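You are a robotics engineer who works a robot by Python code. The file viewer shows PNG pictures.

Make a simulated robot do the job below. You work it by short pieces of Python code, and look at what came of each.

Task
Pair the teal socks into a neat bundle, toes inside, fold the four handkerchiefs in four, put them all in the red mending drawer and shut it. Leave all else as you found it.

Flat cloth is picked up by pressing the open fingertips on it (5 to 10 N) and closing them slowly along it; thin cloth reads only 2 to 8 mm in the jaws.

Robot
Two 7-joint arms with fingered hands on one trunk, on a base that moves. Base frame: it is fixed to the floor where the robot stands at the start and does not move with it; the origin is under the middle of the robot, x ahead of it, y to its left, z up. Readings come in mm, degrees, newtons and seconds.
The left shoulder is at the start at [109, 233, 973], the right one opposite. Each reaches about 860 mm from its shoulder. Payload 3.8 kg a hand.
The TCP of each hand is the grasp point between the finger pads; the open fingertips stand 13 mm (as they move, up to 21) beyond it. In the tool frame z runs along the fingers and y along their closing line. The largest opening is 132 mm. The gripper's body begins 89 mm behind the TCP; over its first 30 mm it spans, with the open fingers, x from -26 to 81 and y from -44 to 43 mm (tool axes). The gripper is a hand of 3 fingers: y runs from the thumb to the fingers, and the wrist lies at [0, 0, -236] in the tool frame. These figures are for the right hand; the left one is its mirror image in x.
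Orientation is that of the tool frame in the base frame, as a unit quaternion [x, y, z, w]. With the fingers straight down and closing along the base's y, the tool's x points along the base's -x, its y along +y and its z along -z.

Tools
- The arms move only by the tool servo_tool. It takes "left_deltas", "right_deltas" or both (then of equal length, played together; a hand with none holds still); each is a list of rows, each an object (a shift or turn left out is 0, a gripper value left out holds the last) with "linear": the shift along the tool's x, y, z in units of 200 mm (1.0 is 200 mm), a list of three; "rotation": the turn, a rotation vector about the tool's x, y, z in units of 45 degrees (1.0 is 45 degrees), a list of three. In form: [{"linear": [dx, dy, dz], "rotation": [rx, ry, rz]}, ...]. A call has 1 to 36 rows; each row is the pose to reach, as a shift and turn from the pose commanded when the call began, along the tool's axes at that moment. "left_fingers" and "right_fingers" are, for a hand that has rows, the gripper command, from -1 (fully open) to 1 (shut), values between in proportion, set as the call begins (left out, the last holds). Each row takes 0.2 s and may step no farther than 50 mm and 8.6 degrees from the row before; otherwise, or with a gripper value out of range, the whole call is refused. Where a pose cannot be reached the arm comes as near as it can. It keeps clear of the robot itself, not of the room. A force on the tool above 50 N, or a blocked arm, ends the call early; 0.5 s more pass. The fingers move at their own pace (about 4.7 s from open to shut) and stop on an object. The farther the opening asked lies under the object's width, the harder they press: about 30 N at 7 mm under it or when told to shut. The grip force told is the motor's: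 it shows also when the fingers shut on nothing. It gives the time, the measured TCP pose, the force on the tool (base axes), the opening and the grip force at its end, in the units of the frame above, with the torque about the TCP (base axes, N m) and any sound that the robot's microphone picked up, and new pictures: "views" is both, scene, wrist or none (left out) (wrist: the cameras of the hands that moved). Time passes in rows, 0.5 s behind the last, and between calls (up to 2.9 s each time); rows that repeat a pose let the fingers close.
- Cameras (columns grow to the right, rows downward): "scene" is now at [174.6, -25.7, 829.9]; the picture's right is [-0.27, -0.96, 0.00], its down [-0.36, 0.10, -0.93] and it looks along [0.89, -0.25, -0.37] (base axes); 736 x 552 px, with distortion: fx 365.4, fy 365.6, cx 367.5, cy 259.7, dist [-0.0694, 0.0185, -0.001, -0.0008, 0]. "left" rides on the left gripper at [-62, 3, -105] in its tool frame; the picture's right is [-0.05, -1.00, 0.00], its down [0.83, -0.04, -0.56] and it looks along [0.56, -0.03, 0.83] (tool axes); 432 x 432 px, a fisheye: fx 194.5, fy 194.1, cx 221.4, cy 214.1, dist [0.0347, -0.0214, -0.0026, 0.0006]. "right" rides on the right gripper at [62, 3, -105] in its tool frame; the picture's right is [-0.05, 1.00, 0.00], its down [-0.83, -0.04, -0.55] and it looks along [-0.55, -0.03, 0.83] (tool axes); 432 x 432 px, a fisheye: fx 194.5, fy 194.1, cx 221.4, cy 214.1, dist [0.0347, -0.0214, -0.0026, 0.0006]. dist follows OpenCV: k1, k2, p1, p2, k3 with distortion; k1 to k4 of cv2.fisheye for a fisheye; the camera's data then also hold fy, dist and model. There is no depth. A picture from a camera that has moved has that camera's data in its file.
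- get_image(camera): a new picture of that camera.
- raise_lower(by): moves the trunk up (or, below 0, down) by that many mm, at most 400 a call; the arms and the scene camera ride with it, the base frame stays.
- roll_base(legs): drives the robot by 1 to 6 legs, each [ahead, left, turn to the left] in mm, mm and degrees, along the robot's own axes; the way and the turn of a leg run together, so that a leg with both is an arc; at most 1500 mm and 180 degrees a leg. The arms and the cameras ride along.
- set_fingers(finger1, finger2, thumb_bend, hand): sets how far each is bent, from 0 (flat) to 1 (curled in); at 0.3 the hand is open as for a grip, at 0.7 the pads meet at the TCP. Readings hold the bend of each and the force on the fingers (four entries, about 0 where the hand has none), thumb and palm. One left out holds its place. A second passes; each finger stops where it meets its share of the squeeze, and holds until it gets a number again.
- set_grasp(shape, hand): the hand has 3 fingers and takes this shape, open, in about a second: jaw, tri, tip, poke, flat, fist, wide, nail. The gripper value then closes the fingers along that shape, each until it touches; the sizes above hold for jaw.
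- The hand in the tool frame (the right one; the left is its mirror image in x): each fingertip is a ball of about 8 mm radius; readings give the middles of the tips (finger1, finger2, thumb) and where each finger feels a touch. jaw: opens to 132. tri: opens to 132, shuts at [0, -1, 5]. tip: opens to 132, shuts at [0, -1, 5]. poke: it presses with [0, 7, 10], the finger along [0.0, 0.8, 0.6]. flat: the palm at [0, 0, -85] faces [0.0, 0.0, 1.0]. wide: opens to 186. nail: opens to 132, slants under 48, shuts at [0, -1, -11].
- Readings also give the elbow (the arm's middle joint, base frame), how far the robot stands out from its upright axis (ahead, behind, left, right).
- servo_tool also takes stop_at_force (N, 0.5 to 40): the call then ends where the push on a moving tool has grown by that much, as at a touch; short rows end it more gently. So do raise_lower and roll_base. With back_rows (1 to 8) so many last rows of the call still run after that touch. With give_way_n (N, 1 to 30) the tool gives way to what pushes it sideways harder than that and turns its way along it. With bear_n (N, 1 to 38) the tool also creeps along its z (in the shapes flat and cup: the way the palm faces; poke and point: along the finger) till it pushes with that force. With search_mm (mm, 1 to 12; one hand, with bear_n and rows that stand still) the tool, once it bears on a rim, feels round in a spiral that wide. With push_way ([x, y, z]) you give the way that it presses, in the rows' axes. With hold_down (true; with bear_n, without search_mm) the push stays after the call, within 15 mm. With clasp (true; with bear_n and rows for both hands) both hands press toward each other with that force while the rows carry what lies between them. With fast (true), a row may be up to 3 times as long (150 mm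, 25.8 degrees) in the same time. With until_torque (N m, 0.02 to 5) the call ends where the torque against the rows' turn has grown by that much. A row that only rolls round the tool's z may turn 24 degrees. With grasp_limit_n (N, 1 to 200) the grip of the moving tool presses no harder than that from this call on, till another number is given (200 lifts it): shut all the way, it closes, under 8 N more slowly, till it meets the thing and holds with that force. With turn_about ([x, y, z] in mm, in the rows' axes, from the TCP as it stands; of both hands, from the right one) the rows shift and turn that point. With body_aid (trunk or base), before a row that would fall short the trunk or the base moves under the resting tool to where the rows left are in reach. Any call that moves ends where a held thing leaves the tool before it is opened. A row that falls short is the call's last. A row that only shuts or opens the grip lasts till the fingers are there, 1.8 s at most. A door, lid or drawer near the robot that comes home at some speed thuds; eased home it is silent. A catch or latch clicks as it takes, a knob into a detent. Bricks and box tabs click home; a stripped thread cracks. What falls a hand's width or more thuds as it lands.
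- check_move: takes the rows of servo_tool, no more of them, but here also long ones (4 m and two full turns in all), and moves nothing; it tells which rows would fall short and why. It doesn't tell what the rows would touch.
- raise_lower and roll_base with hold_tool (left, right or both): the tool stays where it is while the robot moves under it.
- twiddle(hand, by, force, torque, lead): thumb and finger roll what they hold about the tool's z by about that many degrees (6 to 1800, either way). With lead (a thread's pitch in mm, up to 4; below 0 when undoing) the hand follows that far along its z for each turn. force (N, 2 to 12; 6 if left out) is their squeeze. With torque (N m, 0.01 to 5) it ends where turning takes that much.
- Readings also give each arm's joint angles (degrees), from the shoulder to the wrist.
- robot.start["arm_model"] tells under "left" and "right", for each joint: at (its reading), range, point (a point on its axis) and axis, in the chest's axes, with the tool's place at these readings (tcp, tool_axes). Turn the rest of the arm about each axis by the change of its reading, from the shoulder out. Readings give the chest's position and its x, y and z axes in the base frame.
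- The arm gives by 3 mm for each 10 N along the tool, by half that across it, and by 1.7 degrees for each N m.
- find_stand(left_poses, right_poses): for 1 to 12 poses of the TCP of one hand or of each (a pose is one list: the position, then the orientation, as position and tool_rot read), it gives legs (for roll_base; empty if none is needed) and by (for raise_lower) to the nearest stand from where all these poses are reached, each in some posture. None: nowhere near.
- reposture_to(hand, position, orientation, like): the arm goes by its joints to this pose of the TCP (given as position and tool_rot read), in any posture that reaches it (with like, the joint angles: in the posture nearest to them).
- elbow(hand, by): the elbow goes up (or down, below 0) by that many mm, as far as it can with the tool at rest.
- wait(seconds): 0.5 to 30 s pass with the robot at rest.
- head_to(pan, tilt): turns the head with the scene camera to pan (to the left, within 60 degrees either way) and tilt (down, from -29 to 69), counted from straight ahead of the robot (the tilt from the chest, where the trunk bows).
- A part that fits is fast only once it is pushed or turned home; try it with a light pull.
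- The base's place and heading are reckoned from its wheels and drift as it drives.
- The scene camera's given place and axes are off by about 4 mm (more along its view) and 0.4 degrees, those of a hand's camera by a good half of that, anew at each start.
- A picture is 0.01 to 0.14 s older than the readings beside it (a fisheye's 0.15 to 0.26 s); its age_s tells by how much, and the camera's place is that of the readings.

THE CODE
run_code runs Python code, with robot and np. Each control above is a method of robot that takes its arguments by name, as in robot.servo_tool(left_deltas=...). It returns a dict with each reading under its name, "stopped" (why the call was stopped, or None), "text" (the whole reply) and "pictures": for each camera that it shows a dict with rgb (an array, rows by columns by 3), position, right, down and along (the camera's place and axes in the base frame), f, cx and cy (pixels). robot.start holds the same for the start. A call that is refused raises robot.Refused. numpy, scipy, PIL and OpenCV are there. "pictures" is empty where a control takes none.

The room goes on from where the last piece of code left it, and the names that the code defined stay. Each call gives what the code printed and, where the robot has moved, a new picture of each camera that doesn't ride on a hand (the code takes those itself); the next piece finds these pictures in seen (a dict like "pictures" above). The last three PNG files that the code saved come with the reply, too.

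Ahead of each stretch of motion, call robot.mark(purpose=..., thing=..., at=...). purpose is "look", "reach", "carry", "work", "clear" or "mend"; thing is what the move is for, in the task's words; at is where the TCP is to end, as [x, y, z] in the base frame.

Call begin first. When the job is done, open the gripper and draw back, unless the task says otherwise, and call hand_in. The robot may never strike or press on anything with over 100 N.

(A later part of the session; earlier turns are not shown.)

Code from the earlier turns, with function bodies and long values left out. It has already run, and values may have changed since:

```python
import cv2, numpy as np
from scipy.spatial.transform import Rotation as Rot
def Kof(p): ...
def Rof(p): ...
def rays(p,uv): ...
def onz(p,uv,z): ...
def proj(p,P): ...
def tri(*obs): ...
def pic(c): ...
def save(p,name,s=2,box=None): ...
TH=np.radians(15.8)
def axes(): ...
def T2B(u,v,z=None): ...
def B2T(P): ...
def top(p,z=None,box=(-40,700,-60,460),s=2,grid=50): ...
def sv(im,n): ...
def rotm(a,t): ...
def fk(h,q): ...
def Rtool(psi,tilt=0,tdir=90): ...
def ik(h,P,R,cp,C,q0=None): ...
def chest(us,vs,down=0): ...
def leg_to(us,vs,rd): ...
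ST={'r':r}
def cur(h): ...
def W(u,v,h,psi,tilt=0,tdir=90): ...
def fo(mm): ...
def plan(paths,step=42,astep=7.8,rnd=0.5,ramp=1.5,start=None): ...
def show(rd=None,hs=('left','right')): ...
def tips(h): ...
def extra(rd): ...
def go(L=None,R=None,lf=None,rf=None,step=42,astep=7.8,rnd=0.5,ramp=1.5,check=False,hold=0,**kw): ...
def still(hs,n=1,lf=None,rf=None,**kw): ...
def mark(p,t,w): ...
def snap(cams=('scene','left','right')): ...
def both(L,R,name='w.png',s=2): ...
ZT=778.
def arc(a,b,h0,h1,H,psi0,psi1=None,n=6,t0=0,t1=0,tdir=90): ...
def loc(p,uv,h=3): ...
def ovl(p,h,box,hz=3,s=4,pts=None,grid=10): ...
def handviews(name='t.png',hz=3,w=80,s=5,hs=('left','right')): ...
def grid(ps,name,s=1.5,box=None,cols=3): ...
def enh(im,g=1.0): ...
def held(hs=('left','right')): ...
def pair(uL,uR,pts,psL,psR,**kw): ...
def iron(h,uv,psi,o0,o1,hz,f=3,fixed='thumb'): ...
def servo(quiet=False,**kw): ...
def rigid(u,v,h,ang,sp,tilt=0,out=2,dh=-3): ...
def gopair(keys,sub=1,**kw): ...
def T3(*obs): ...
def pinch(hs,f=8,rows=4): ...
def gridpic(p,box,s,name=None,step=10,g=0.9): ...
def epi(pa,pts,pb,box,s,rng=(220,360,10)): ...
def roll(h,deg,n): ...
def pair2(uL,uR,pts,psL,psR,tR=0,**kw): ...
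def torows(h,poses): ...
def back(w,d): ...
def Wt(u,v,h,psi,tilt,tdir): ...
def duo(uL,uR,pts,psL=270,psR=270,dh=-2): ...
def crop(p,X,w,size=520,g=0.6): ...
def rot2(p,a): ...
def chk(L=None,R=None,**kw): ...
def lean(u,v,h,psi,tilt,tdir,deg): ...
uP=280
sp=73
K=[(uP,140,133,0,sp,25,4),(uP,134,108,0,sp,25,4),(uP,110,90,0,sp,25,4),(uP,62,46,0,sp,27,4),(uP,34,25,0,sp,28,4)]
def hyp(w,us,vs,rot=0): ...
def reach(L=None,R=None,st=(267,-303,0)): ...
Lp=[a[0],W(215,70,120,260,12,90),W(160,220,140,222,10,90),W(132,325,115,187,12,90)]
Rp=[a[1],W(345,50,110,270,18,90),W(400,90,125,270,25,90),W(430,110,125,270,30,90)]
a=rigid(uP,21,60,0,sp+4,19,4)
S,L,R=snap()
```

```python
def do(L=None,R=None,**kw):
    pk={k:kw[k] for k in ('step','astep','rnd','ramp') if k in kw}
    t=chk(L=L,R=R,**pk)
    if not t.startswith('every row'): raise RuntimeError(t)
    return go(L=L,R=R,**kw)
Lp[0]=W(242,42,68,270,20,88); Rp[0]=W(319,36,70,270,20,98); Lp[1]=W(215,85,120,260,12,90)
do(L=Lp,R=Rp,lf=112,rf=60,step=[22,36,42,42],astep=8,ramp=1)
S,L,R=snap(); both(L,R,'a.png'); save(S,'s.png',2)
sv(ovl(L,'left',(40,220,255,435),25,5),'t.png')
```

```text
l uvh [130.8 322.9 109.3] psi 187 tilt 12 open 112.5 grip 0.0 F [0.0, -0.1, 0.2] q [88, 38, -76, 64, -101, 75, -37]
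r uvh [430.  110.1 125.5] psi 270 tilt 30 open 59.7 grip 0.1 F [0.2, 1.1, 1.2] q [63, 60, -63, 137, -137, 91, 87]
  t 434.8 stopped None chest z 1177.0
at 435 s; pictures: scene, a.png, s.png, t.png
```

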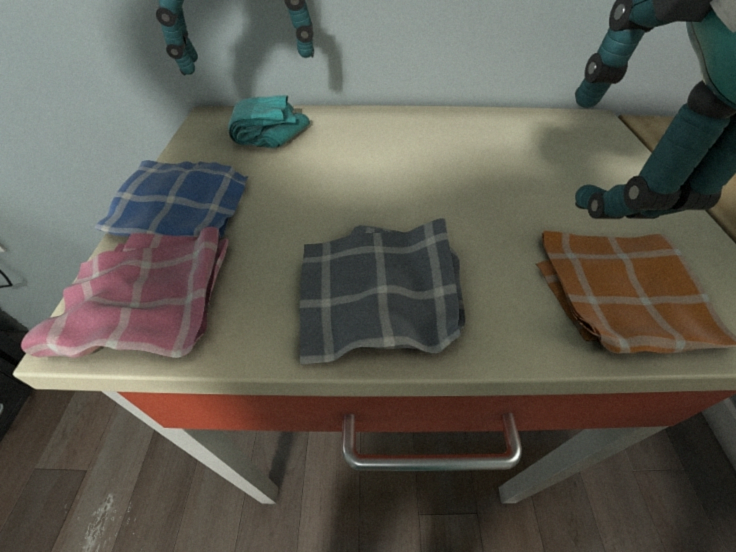

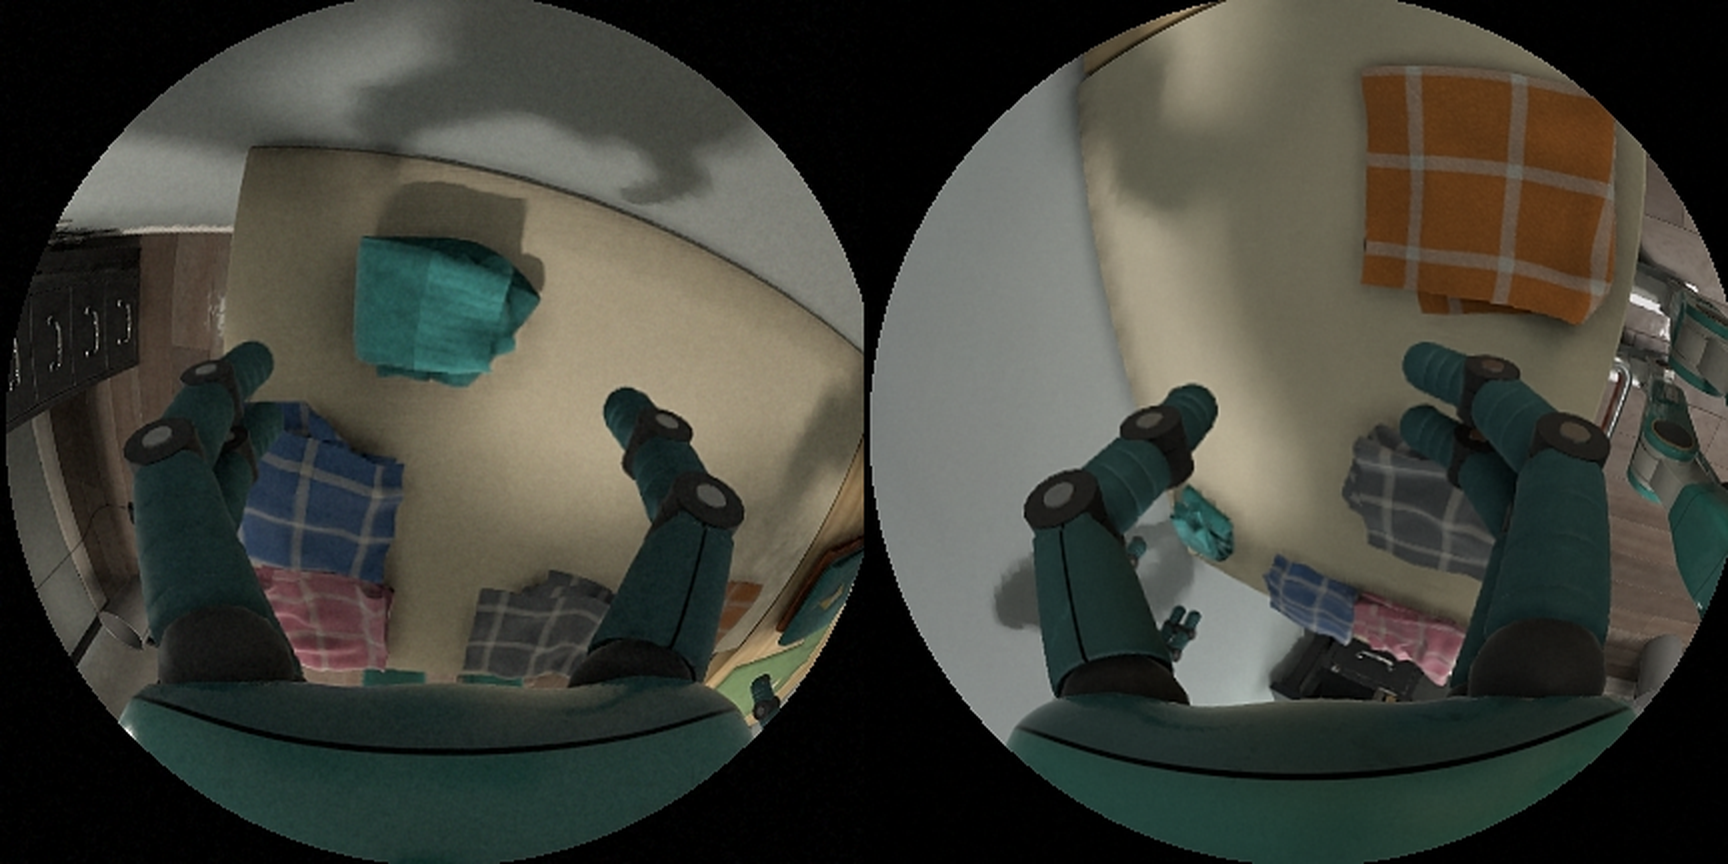

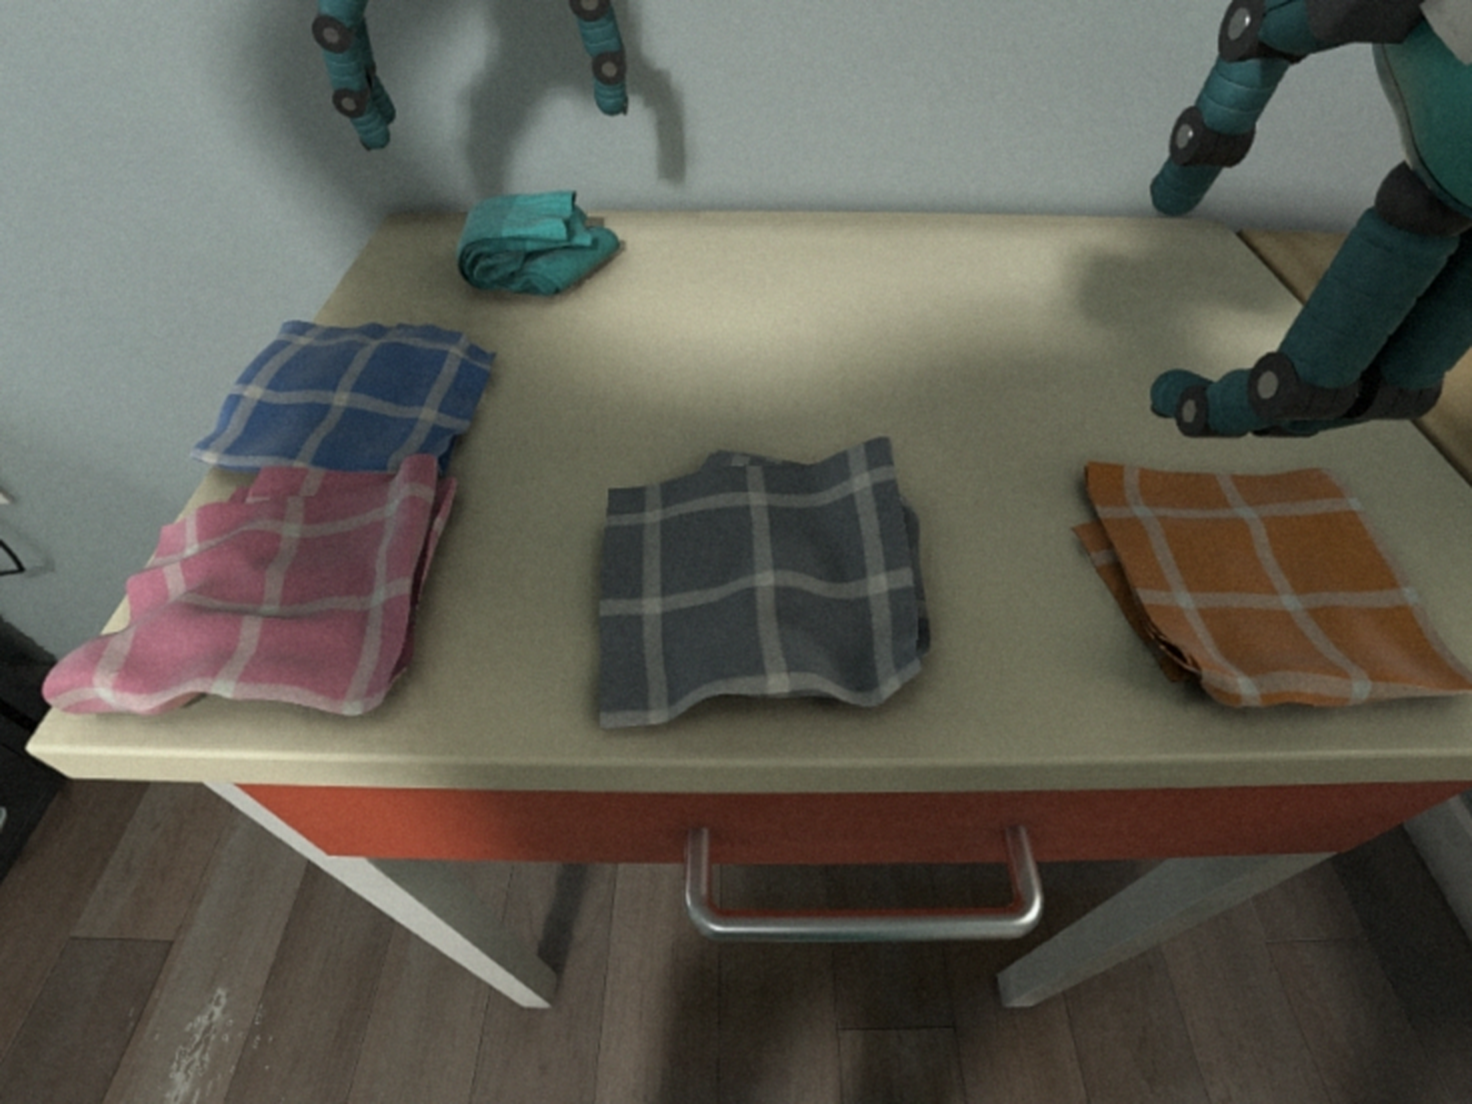

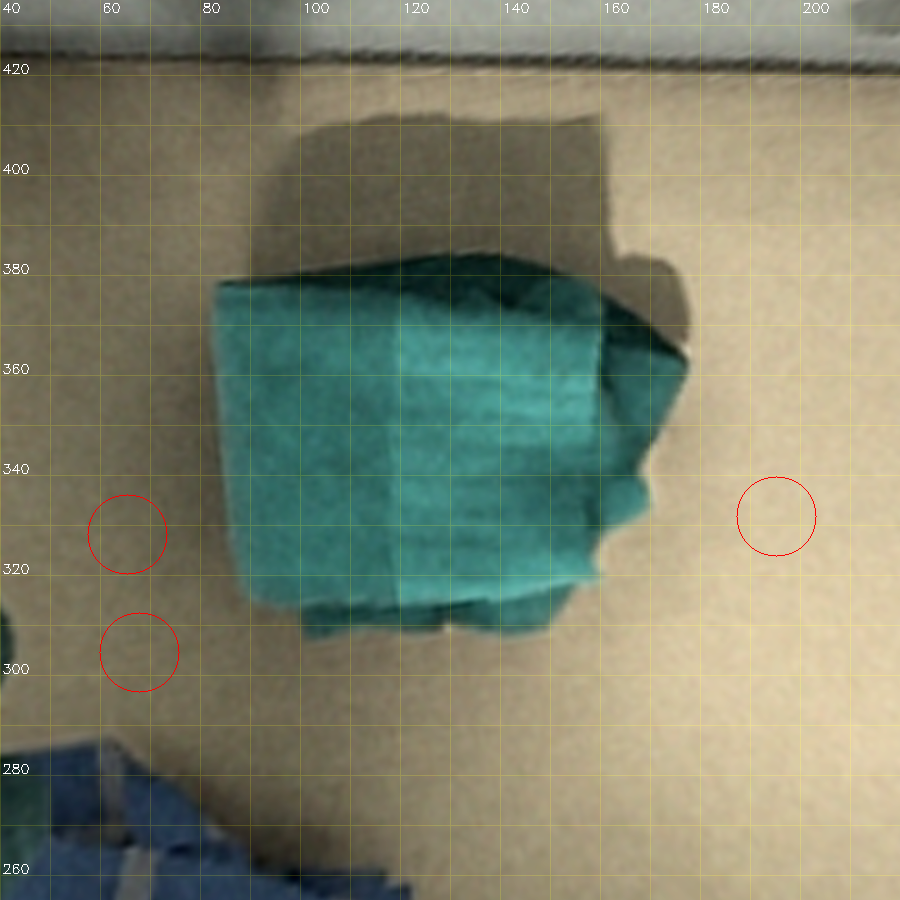

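```python
w=W(127,345,16.5,185,6,90)
mark('reach','teal socks',w)
do(L=[W(127,343,60,185,8,90),w],step=[30,20])
L0=pic('left')
still(['left'],2,lf=44)
S,L,R=snap(); both(L0,L,'a.png'); save(S,'s.png',5,(170,20,370,180))
print(ST['r']['left_finger forces'],tips('left'))
```

```text
l uvh [128.  344.6  16.8] psi 185 tilt 6 open 112.5 grip 0.1 F [-0.1, -0.1, -0.1] q [84, 20, -75, 28, -96, 70, -60]
  t 436.5 stopped None chest z 1177.0
l uvh [128.2 344.5  16.5] psi 185 tilt 6 open 24.1 grip 3.5 F [0.0, 0.1, 1.5] q [84, 20, -75, 28, -96, 70, -60]
  t 438.9 stopped None chest z 1177.0
[0.0, 0.0, 0.1, 0.1, 0.0, 0.0] [[113.8 355.5  13.4]
 [115.3 331.8  11.5]
 [151.1 346.5  14.2]]
at 439 s; pictures: scene, a.png, s.png
```

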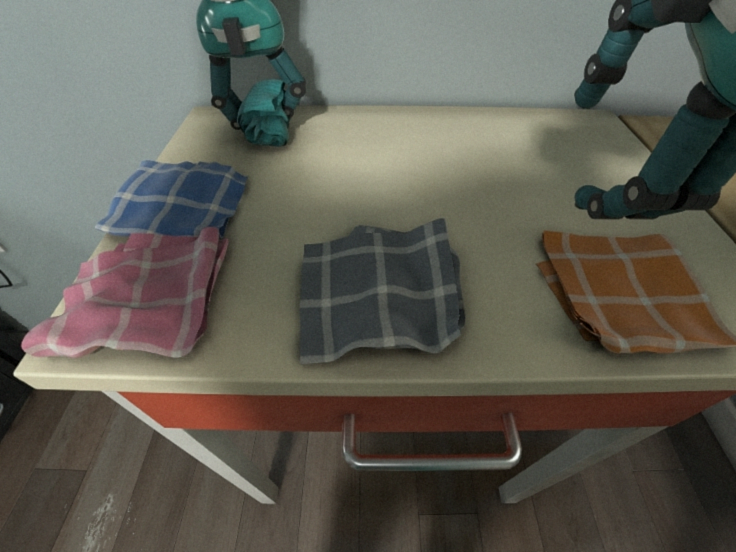

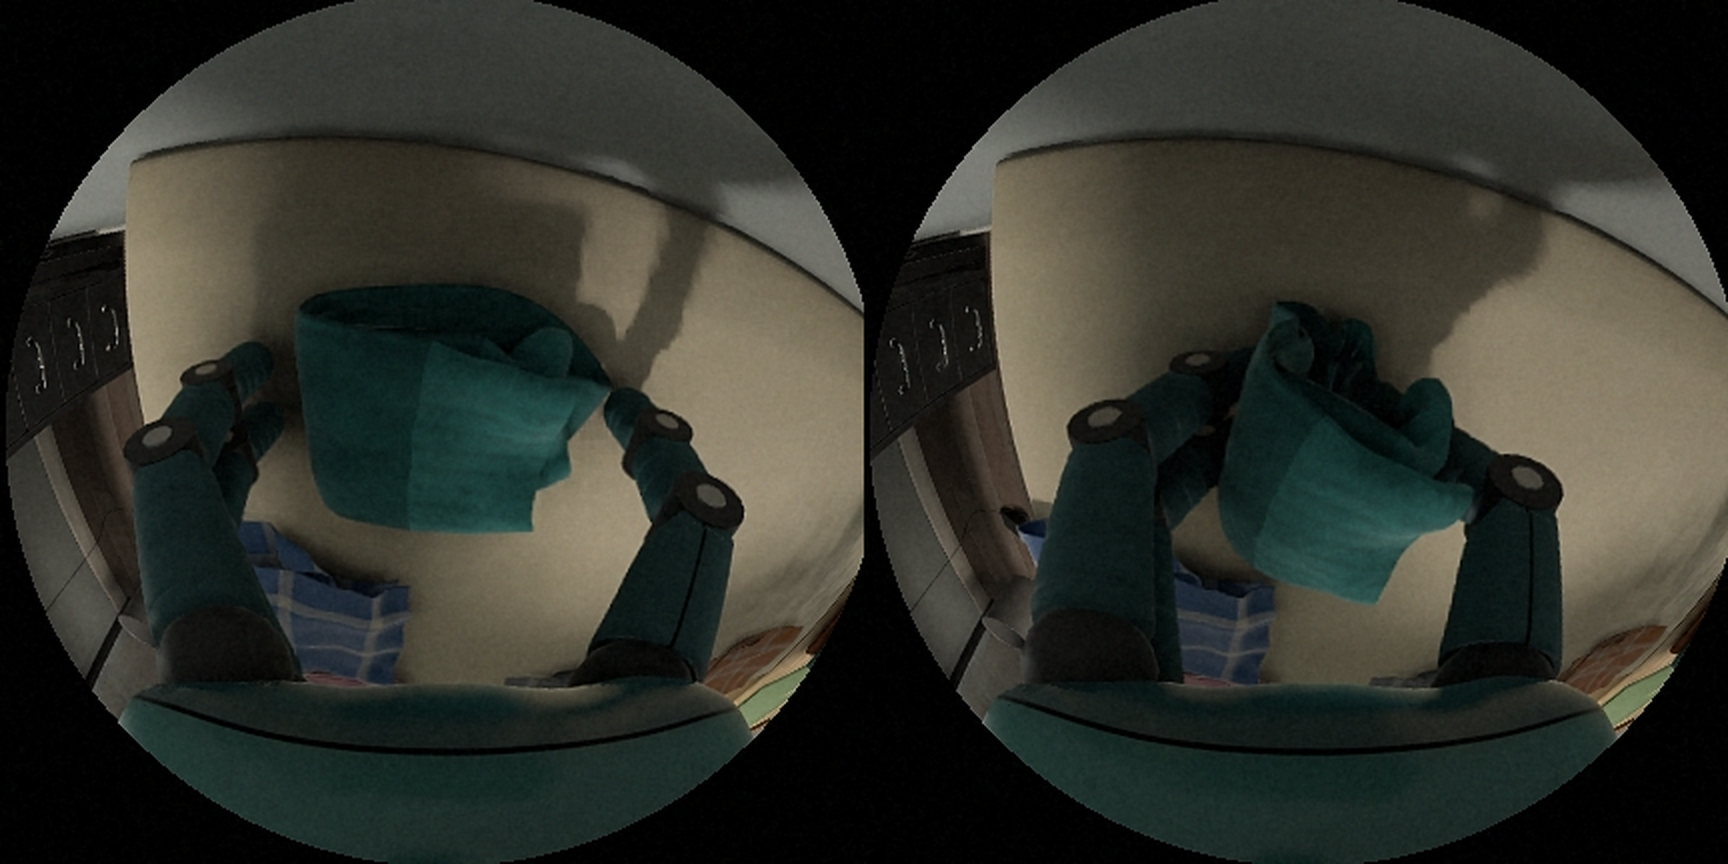

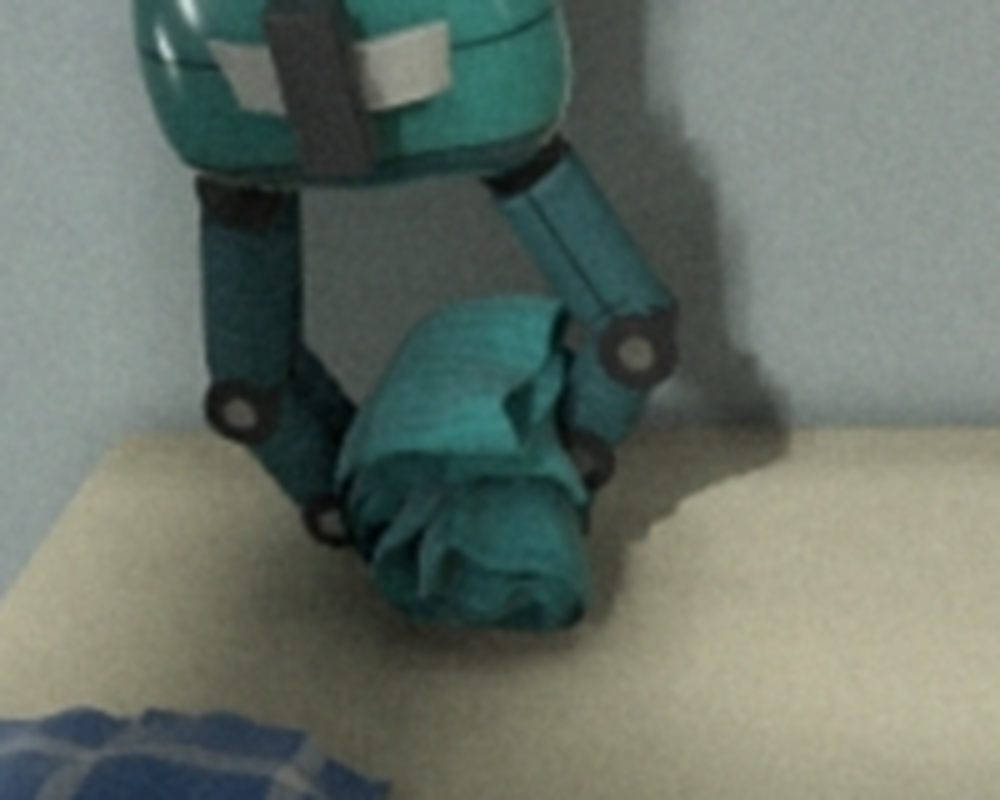

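```python
print(ST['r']['text'][:900])
S,L,R=snap()
grid([L,R],'a.png',2.2,box=None,cols=2)
sv(np.concatenate([crop(L,T2B(128,345,ZT+30),90,600),crop(R,T2B(128,345,ZT+30),90,600),crop(S,T2B(128,345,ZT+30),90,600)],1),'t.png')
```

```text
clock: 438.9
left_position: [789.4, 90.4, 794.5]
left_tool_rot: [-0.18, 0.982, 0.004, 0.052]
left_force: [0.0, 0.1, 1.5]
left_mean force: [0.07, 0.05, 0.54]
left_torque: [-0.01, -0.02, 0.0]
left_opening: 24.1
left_finger_force: 3.5
left_shape: jaw
left_bend: [0.67, 0.67, 0.61]
left_finger forces: [0.0, 0.0, 0.1, 0.1, 0.0, 0.0]
left_fingertips: [[-11.8, 13.5, 4.2], [12.0, 14.0, 3.6], [0.2, -22.9, 2.5]]
left_joint angles: [83.8, 19.8, -75.4, 27.8, -96.3, 70.1, -59.8]
left_elbow: [477.0, 99.0, 1105.0]
right_position: [645.7, -263.7, 903.1]
right_tool_rot: [0.771, -0.581, 0.157, -0.207]
right_force: [0.3, 0.8, 1.1]
right_mean force: [0.3, 0.76, 1.15]
right_torque: [-0.14, 0.15, -0.07]
right_opening: 59.7
right_finger_force: 0.1
right_shape: jaw
right_bend: [0.52, 0.52, 0.52]
right_finger forces: [0.0, 0.1, 0.1, 0.0, 0.0, 0.1]
right_fingertips: [[12.1, 36.7, 4.7], [-11.9, 38.3, 5.0], [-0.1, -
at 439 s; pictures: a.png, t.png
```

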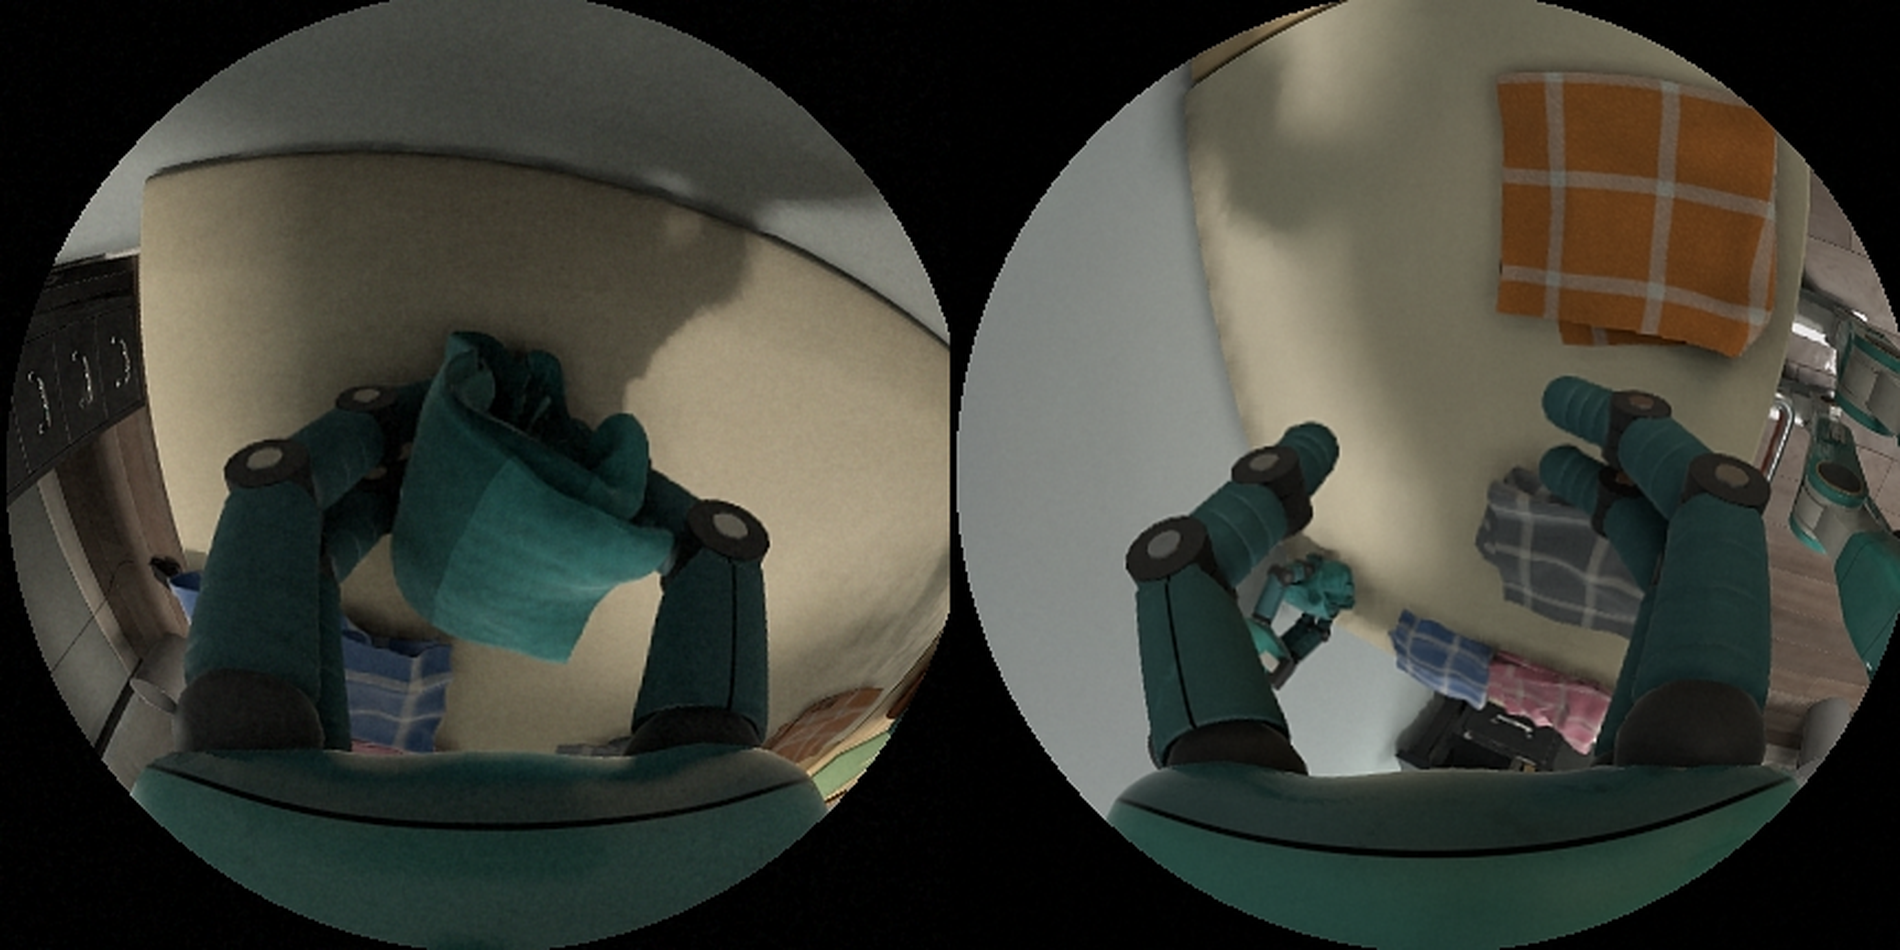

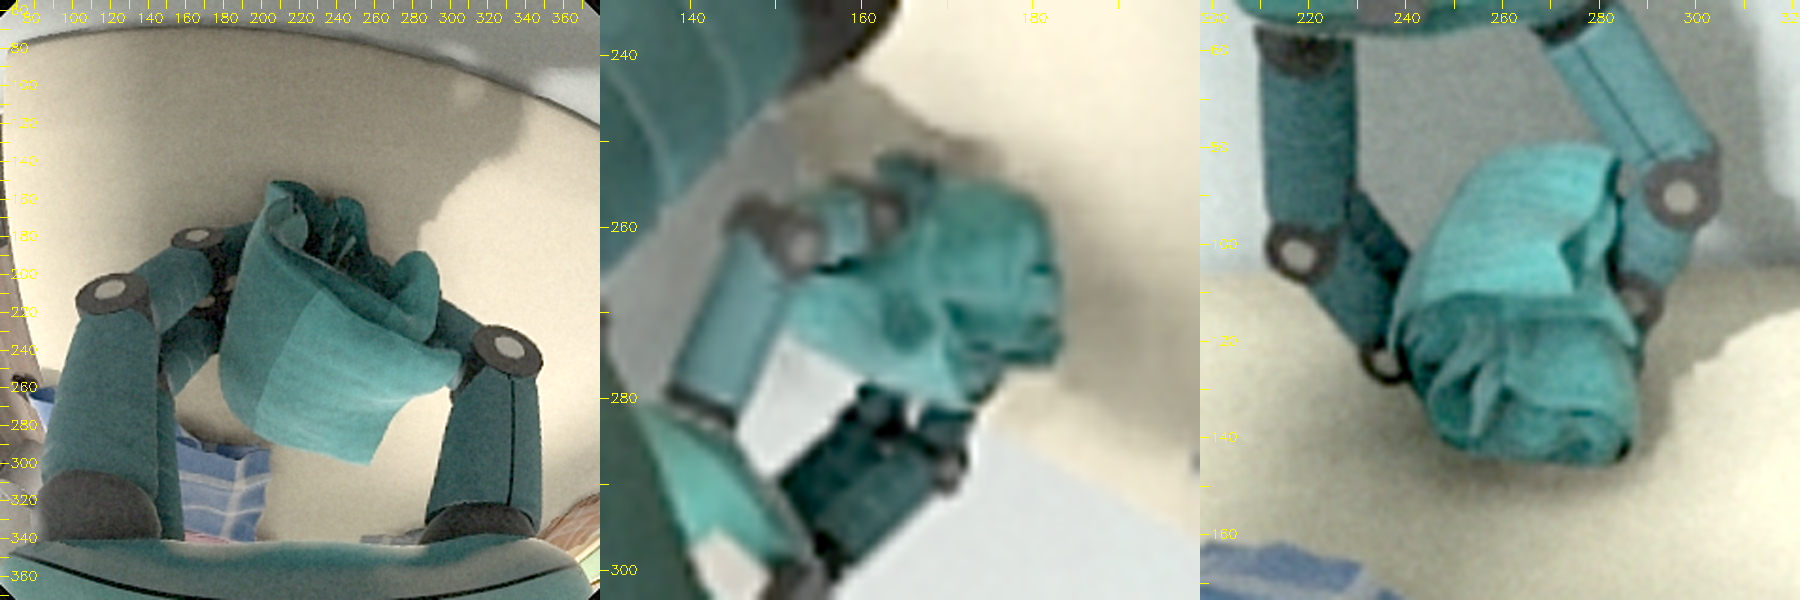

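```python
Lp=[W(128,344,30,185,6,90),W(128,335,85,185,5,90),W(120,250,125,183,3,90),W(110,150,135,180,2,90)]
mark('carry','teal socks',Lp[-1])
do(L=Lp,step=[7,20,32,32])
S,L,R=snap(); both(L,R,'a.png')
X=cur('left')[0]
sv(np.concatenate([crop(L,X,90,600),crop(R,X,90,600),crop(S,X,90,600)],1),'t.png')
```

```text
l uvh [109.7 150.  134.4] psi 180 tilt 2 open 20.9 grip 0.9 F [0.2, -0.1, -0.4] q [84, 57, -73, 106, -94, 84, -22]
  t 442.5 stopped None chest z 1177.0
at 443 s; pictures: scene, a.png, t.png
```

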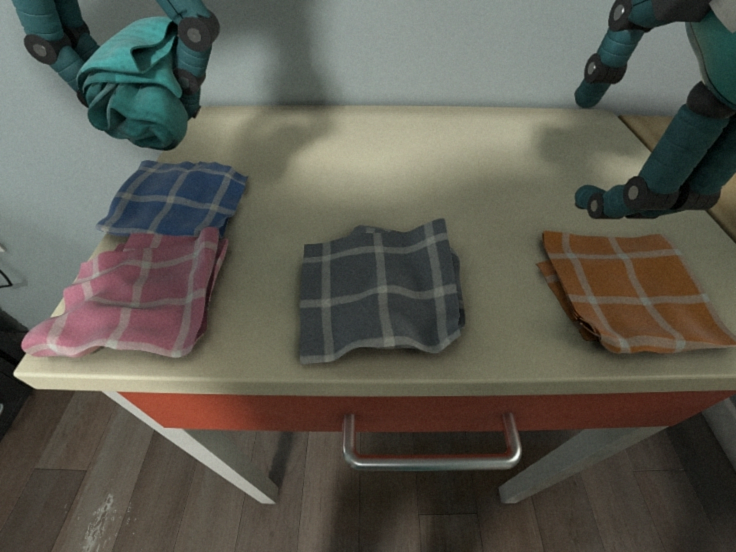

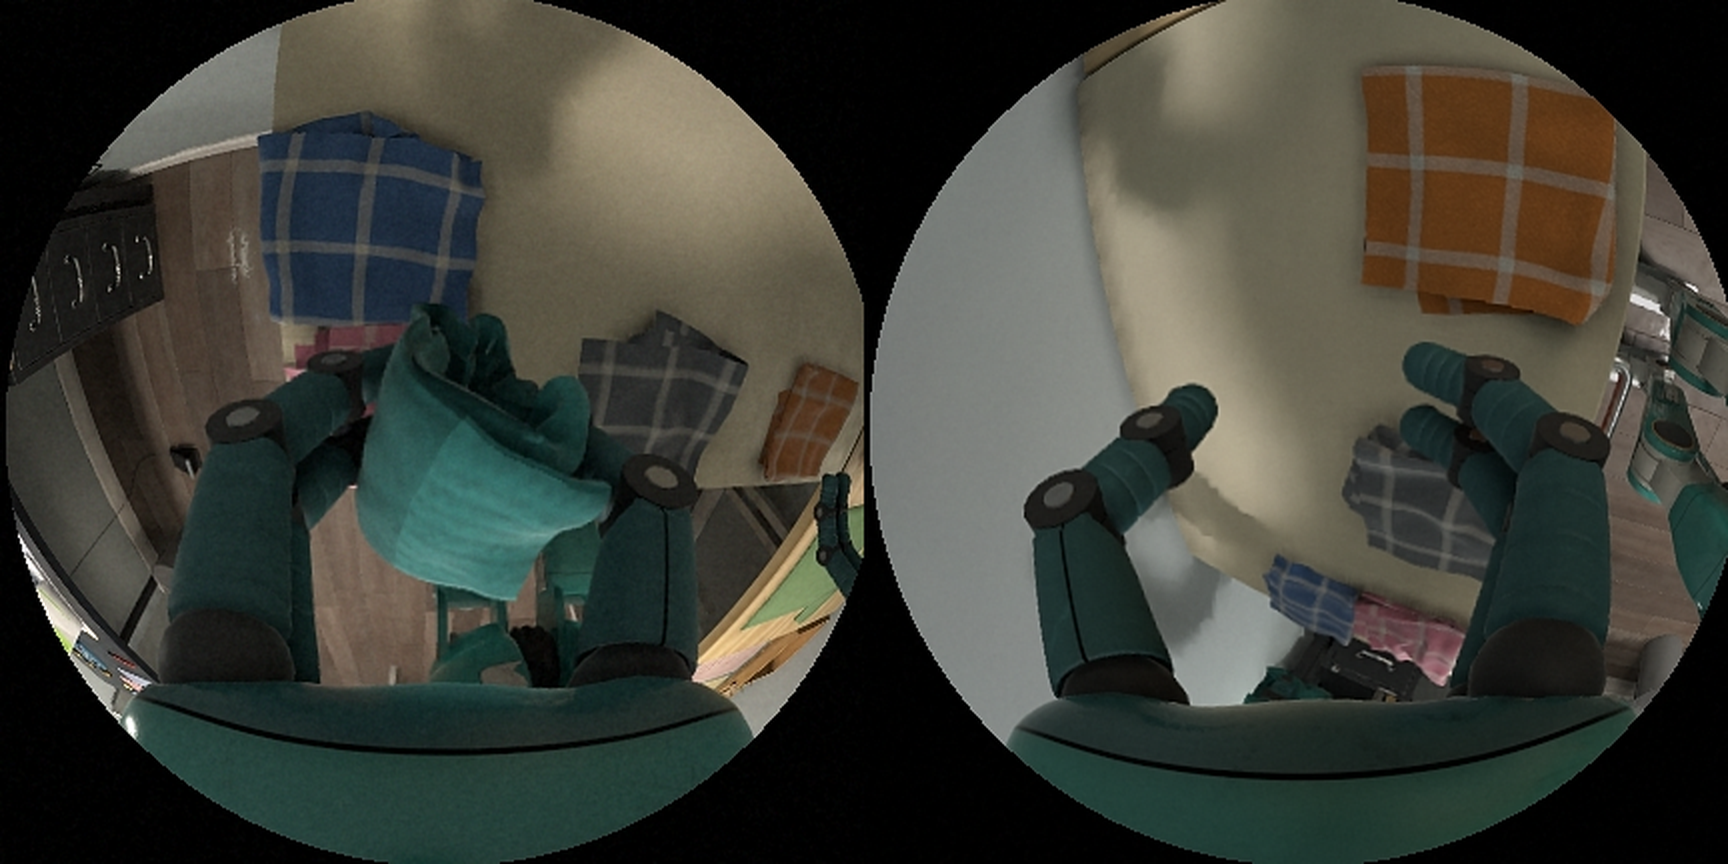

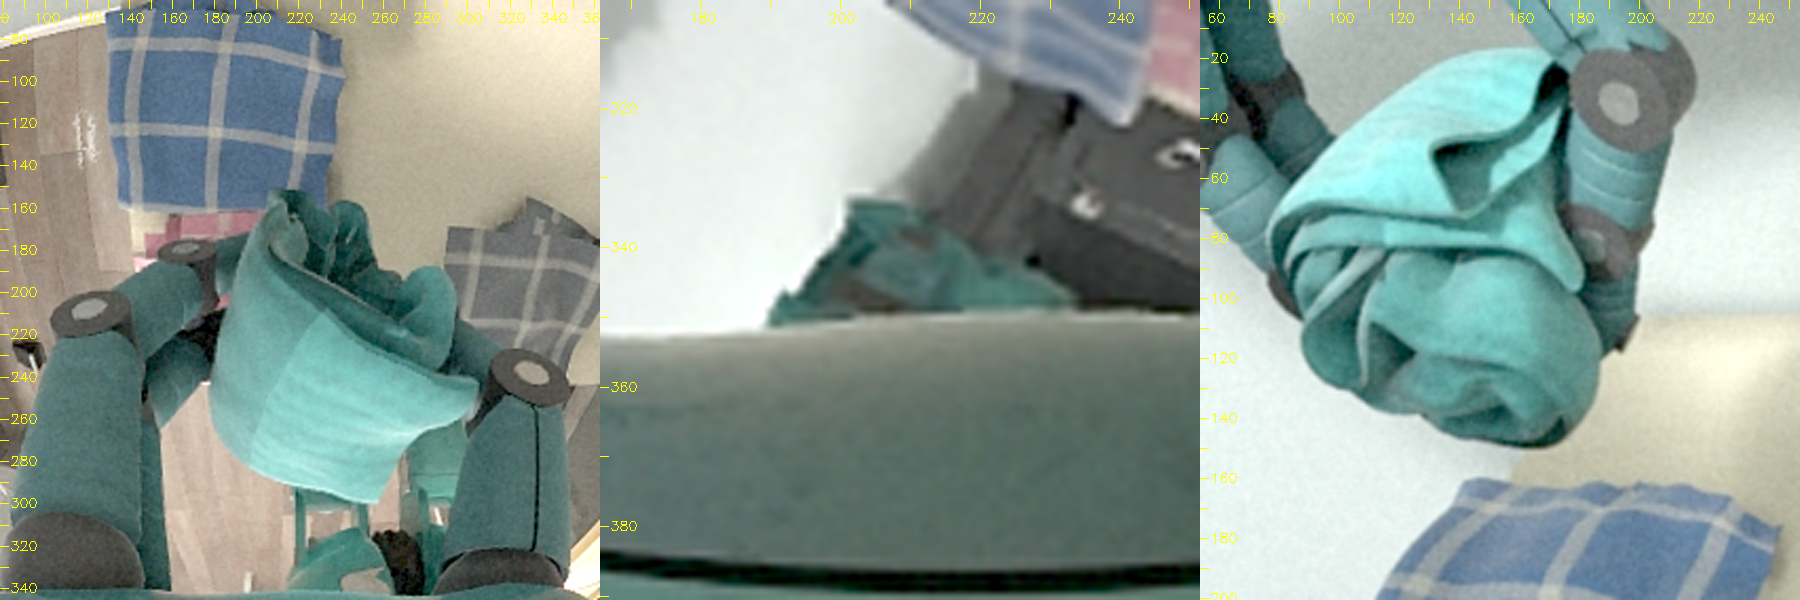

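```python
def reach2(keys,st,pre=None):
    pts=[rigid(*k) for k in keys]
    a0=[W(st[0]-140,st[1]+440,130,225,10),W(st[0]+150,st[1]+430,125,270,25)]
    t=reach(L=[a0[0]]+[p[0] for p in pts],R=[a0[1]]+[p[1] for p in pts],st=st)
    return 'ok' if t.startswith('every') else t[:135]
for st in [(220,-520,0),(267,-520,0),(267,-560,0),(230,-480,0)]:
    print('--',st)
    print('handle',reach(R=[W(st[0]+150,-110,20,270,40),W(335,-70,-45,270,45),W(335,-35,-81,270,45),W(335,-120,-81,270,45),W(335,-200,-81,270,45),W(335,-250,-81,270,45),W(335,-300,-81,270,45)],st=st))
    for n,(u,v) in dict(pink=(72,22),blue=(66,150),gray=(282,28),orange=(495,22)).items():
        print(n,reach2([(u,v-10,60,0,80,35,4),(u,v,20,0,80,40,4),(u,v+20,145,0,80,30,4)],st))
    for u in (140,280,400,510):
        print('drawer',u,reach2([(u,-50,120,0,80,25,4),(u,-60,0,0,80,25,4),(u,-130,-70,0,80,25,4),(u,-180,-105,0,80,20,4)],st))
```

```text
-- (220, -520, 0)
handle every row is in reach
pink ok
blue right hand would fall short: row 4 (row 4: the arm is stretched; short by 65.0 mm and 5.0 degrees; the last pose is in reach with the t
gray ok
orange ok
drawer 140 ok
drawer 280 ok
drawer 400 ok
drawer 510 left hand would fall short: row 4, 5 (row 4: the arm would meet the robot's body; short by 25.0 mm and 0.0 degrees; the last pose is in
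-- (267, -520, 0)
handle right hand would fall short: row 7 (row 7: the arm would meet the robot's body; short by 25.0 mm and 0.0 degrees; no clear posture reaches the last po
pink ok
blue right hand would fall short: row 2, 3, 4 (row 2: the arm is stretched; short by 19.0 mm and 0.0 degrees; the last pose is in reach with
gray ok
orange ok
drawer 140 ok
drawer 280 ok
drawer 400 ok
drawer 510 ok
-- (267, -560, 0)
handle every row is in reach
pink ok
blue right hand would fall short: row 2, 3, 4 (row 2: the arm is stretched; short by 55.0 mm and 1.0 degrees; no clear posture reaches the l
gray ok
orange ok
drawer 140 ok
drawer 280 ok
drawer 400 ok
drawer 510 ok
-- (230, -480, 0)
handle right hand would fall short: row 7 (row 7: the arm would meet the robot's body; short by 38.0 mm and 0.0 degrees; no clear posture reaches the last po
pink ok
blue ok
gray ok
orange ok
drawer 140 ok
drawer 280 ok
drawer 400 ok
drawer 510 left hand would fall short: row 5 (row 5: the arm would meet the robot's body; short by 6.0 mm and 1.0 degrees; the last pose is in rea
at 444 s; pictures: scene
```

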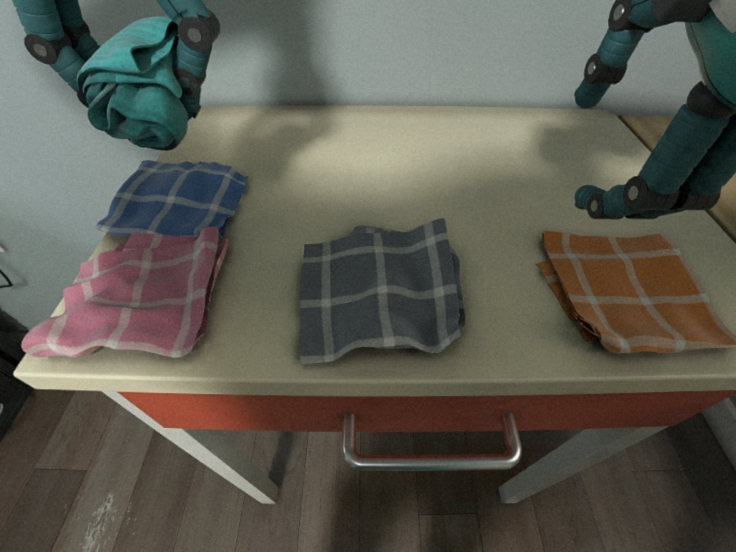

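```python
a=top(L,z=0,box=(-500,1000,-1300,100),s=0.6,grid=100); b=top(R,z=0,box=(-500,1000,-1300,100),s=0.6,grid=100)
sv(np.concatenate([a,b],1),'t.png')
print(leg_to(235,-515,ST['r']))
# handle position from the present scene picture
save(S,'s.png',5,(320,390,550,490))
```

```text
[-211.92100524121898, 32.30561559848583, 0.2000000000000003]
at 444 s; pictures: t.png, s.png
```

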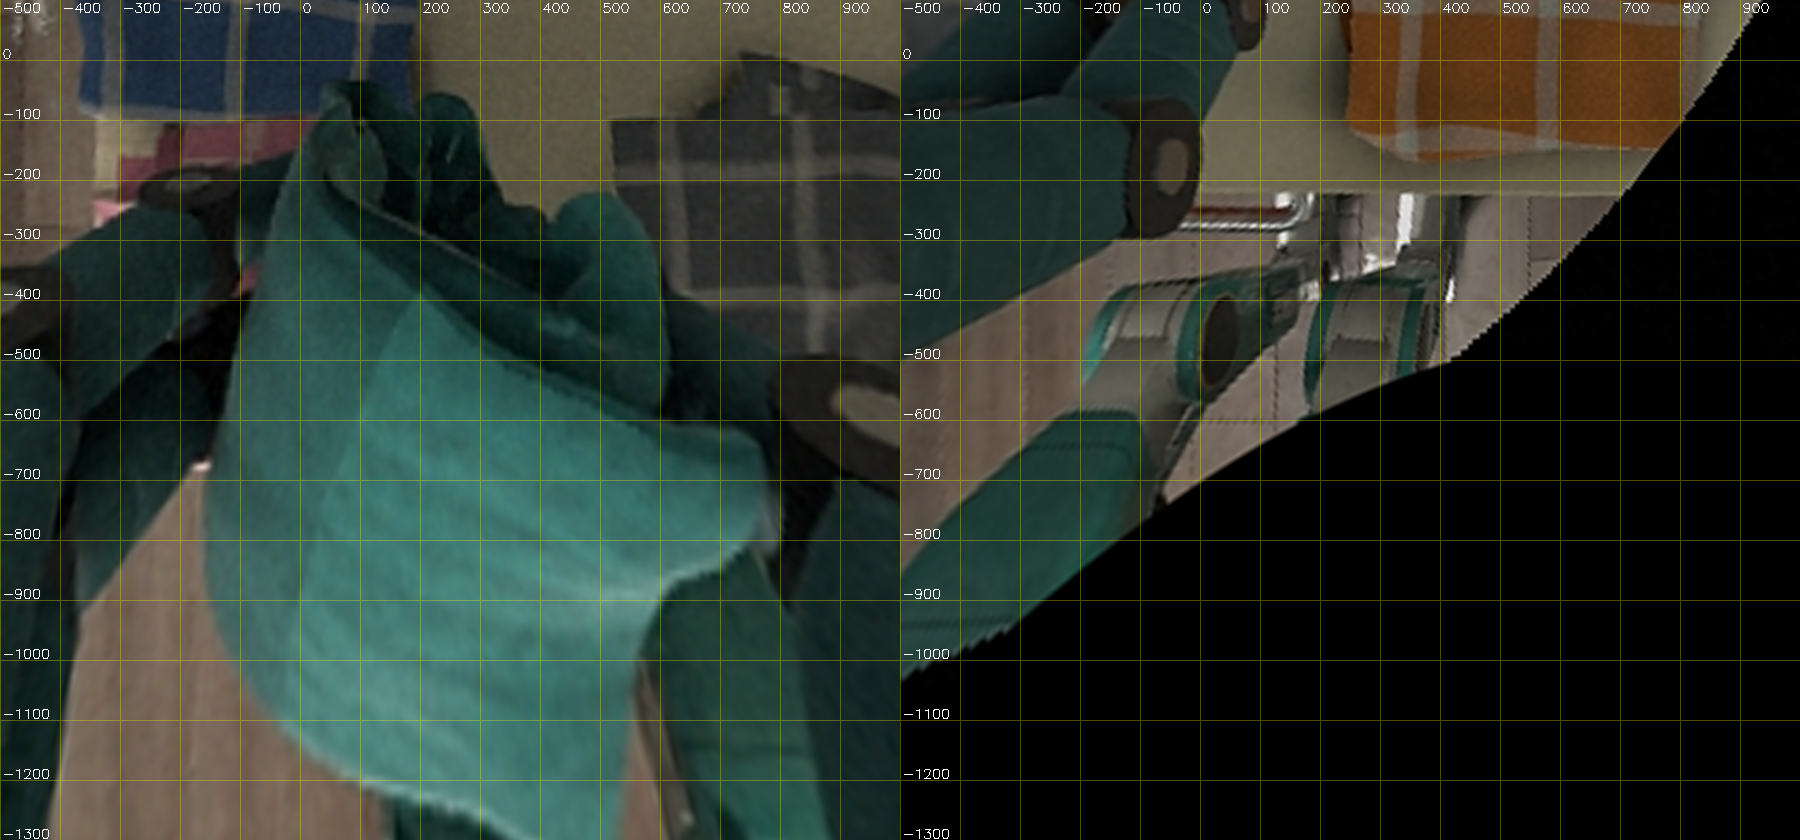

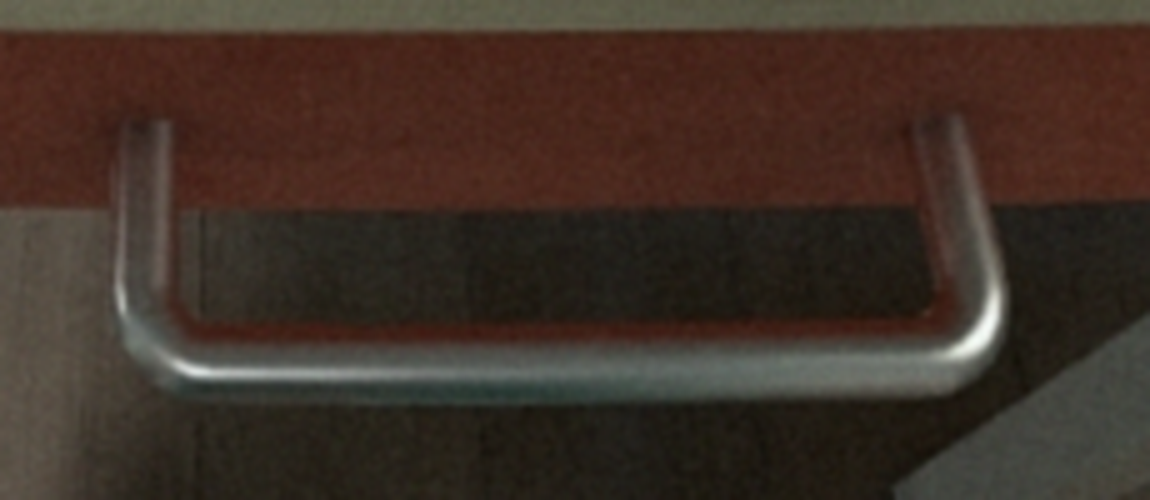

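```python
S0,L0,R0=S,L,R
mark('reach','red mending drawer',W(335,-38,-81,270,45))
rd=robot.roll_base(legs=[leg_to(232,-515,ST['r'])]); ST['r']=rd; show()
print(rd['robot x, y, heading'],B2T(np.array(rd['robot x, y, heading'][:2]+[0])))
S,L,R=snap(); both(L,R,'a.png'); save(S,'s.png',2)
```

```text
l uvh [ 71.4 -58.1 134.9] psi 180 tilt 2 open 20.9 grip 0.5 F [0.3, 0.2, -0.5] q [84, 57, -73, 106, -94, 84, -22]
r uvh [391.6 -96.6 125.6] psi 271 tilt 30 open 59.7 grip 0.1 F [0.2, 0.9, 1.2] q [63, 60, -63, 137, -137, 91, 87]
  t 451.7 stopped None chest z 1177.1
[1.6, -238.9, 16.0] [ 230.6 -503.2    0. ]
at 452 s; pictures: scene, a.png, s.png
```

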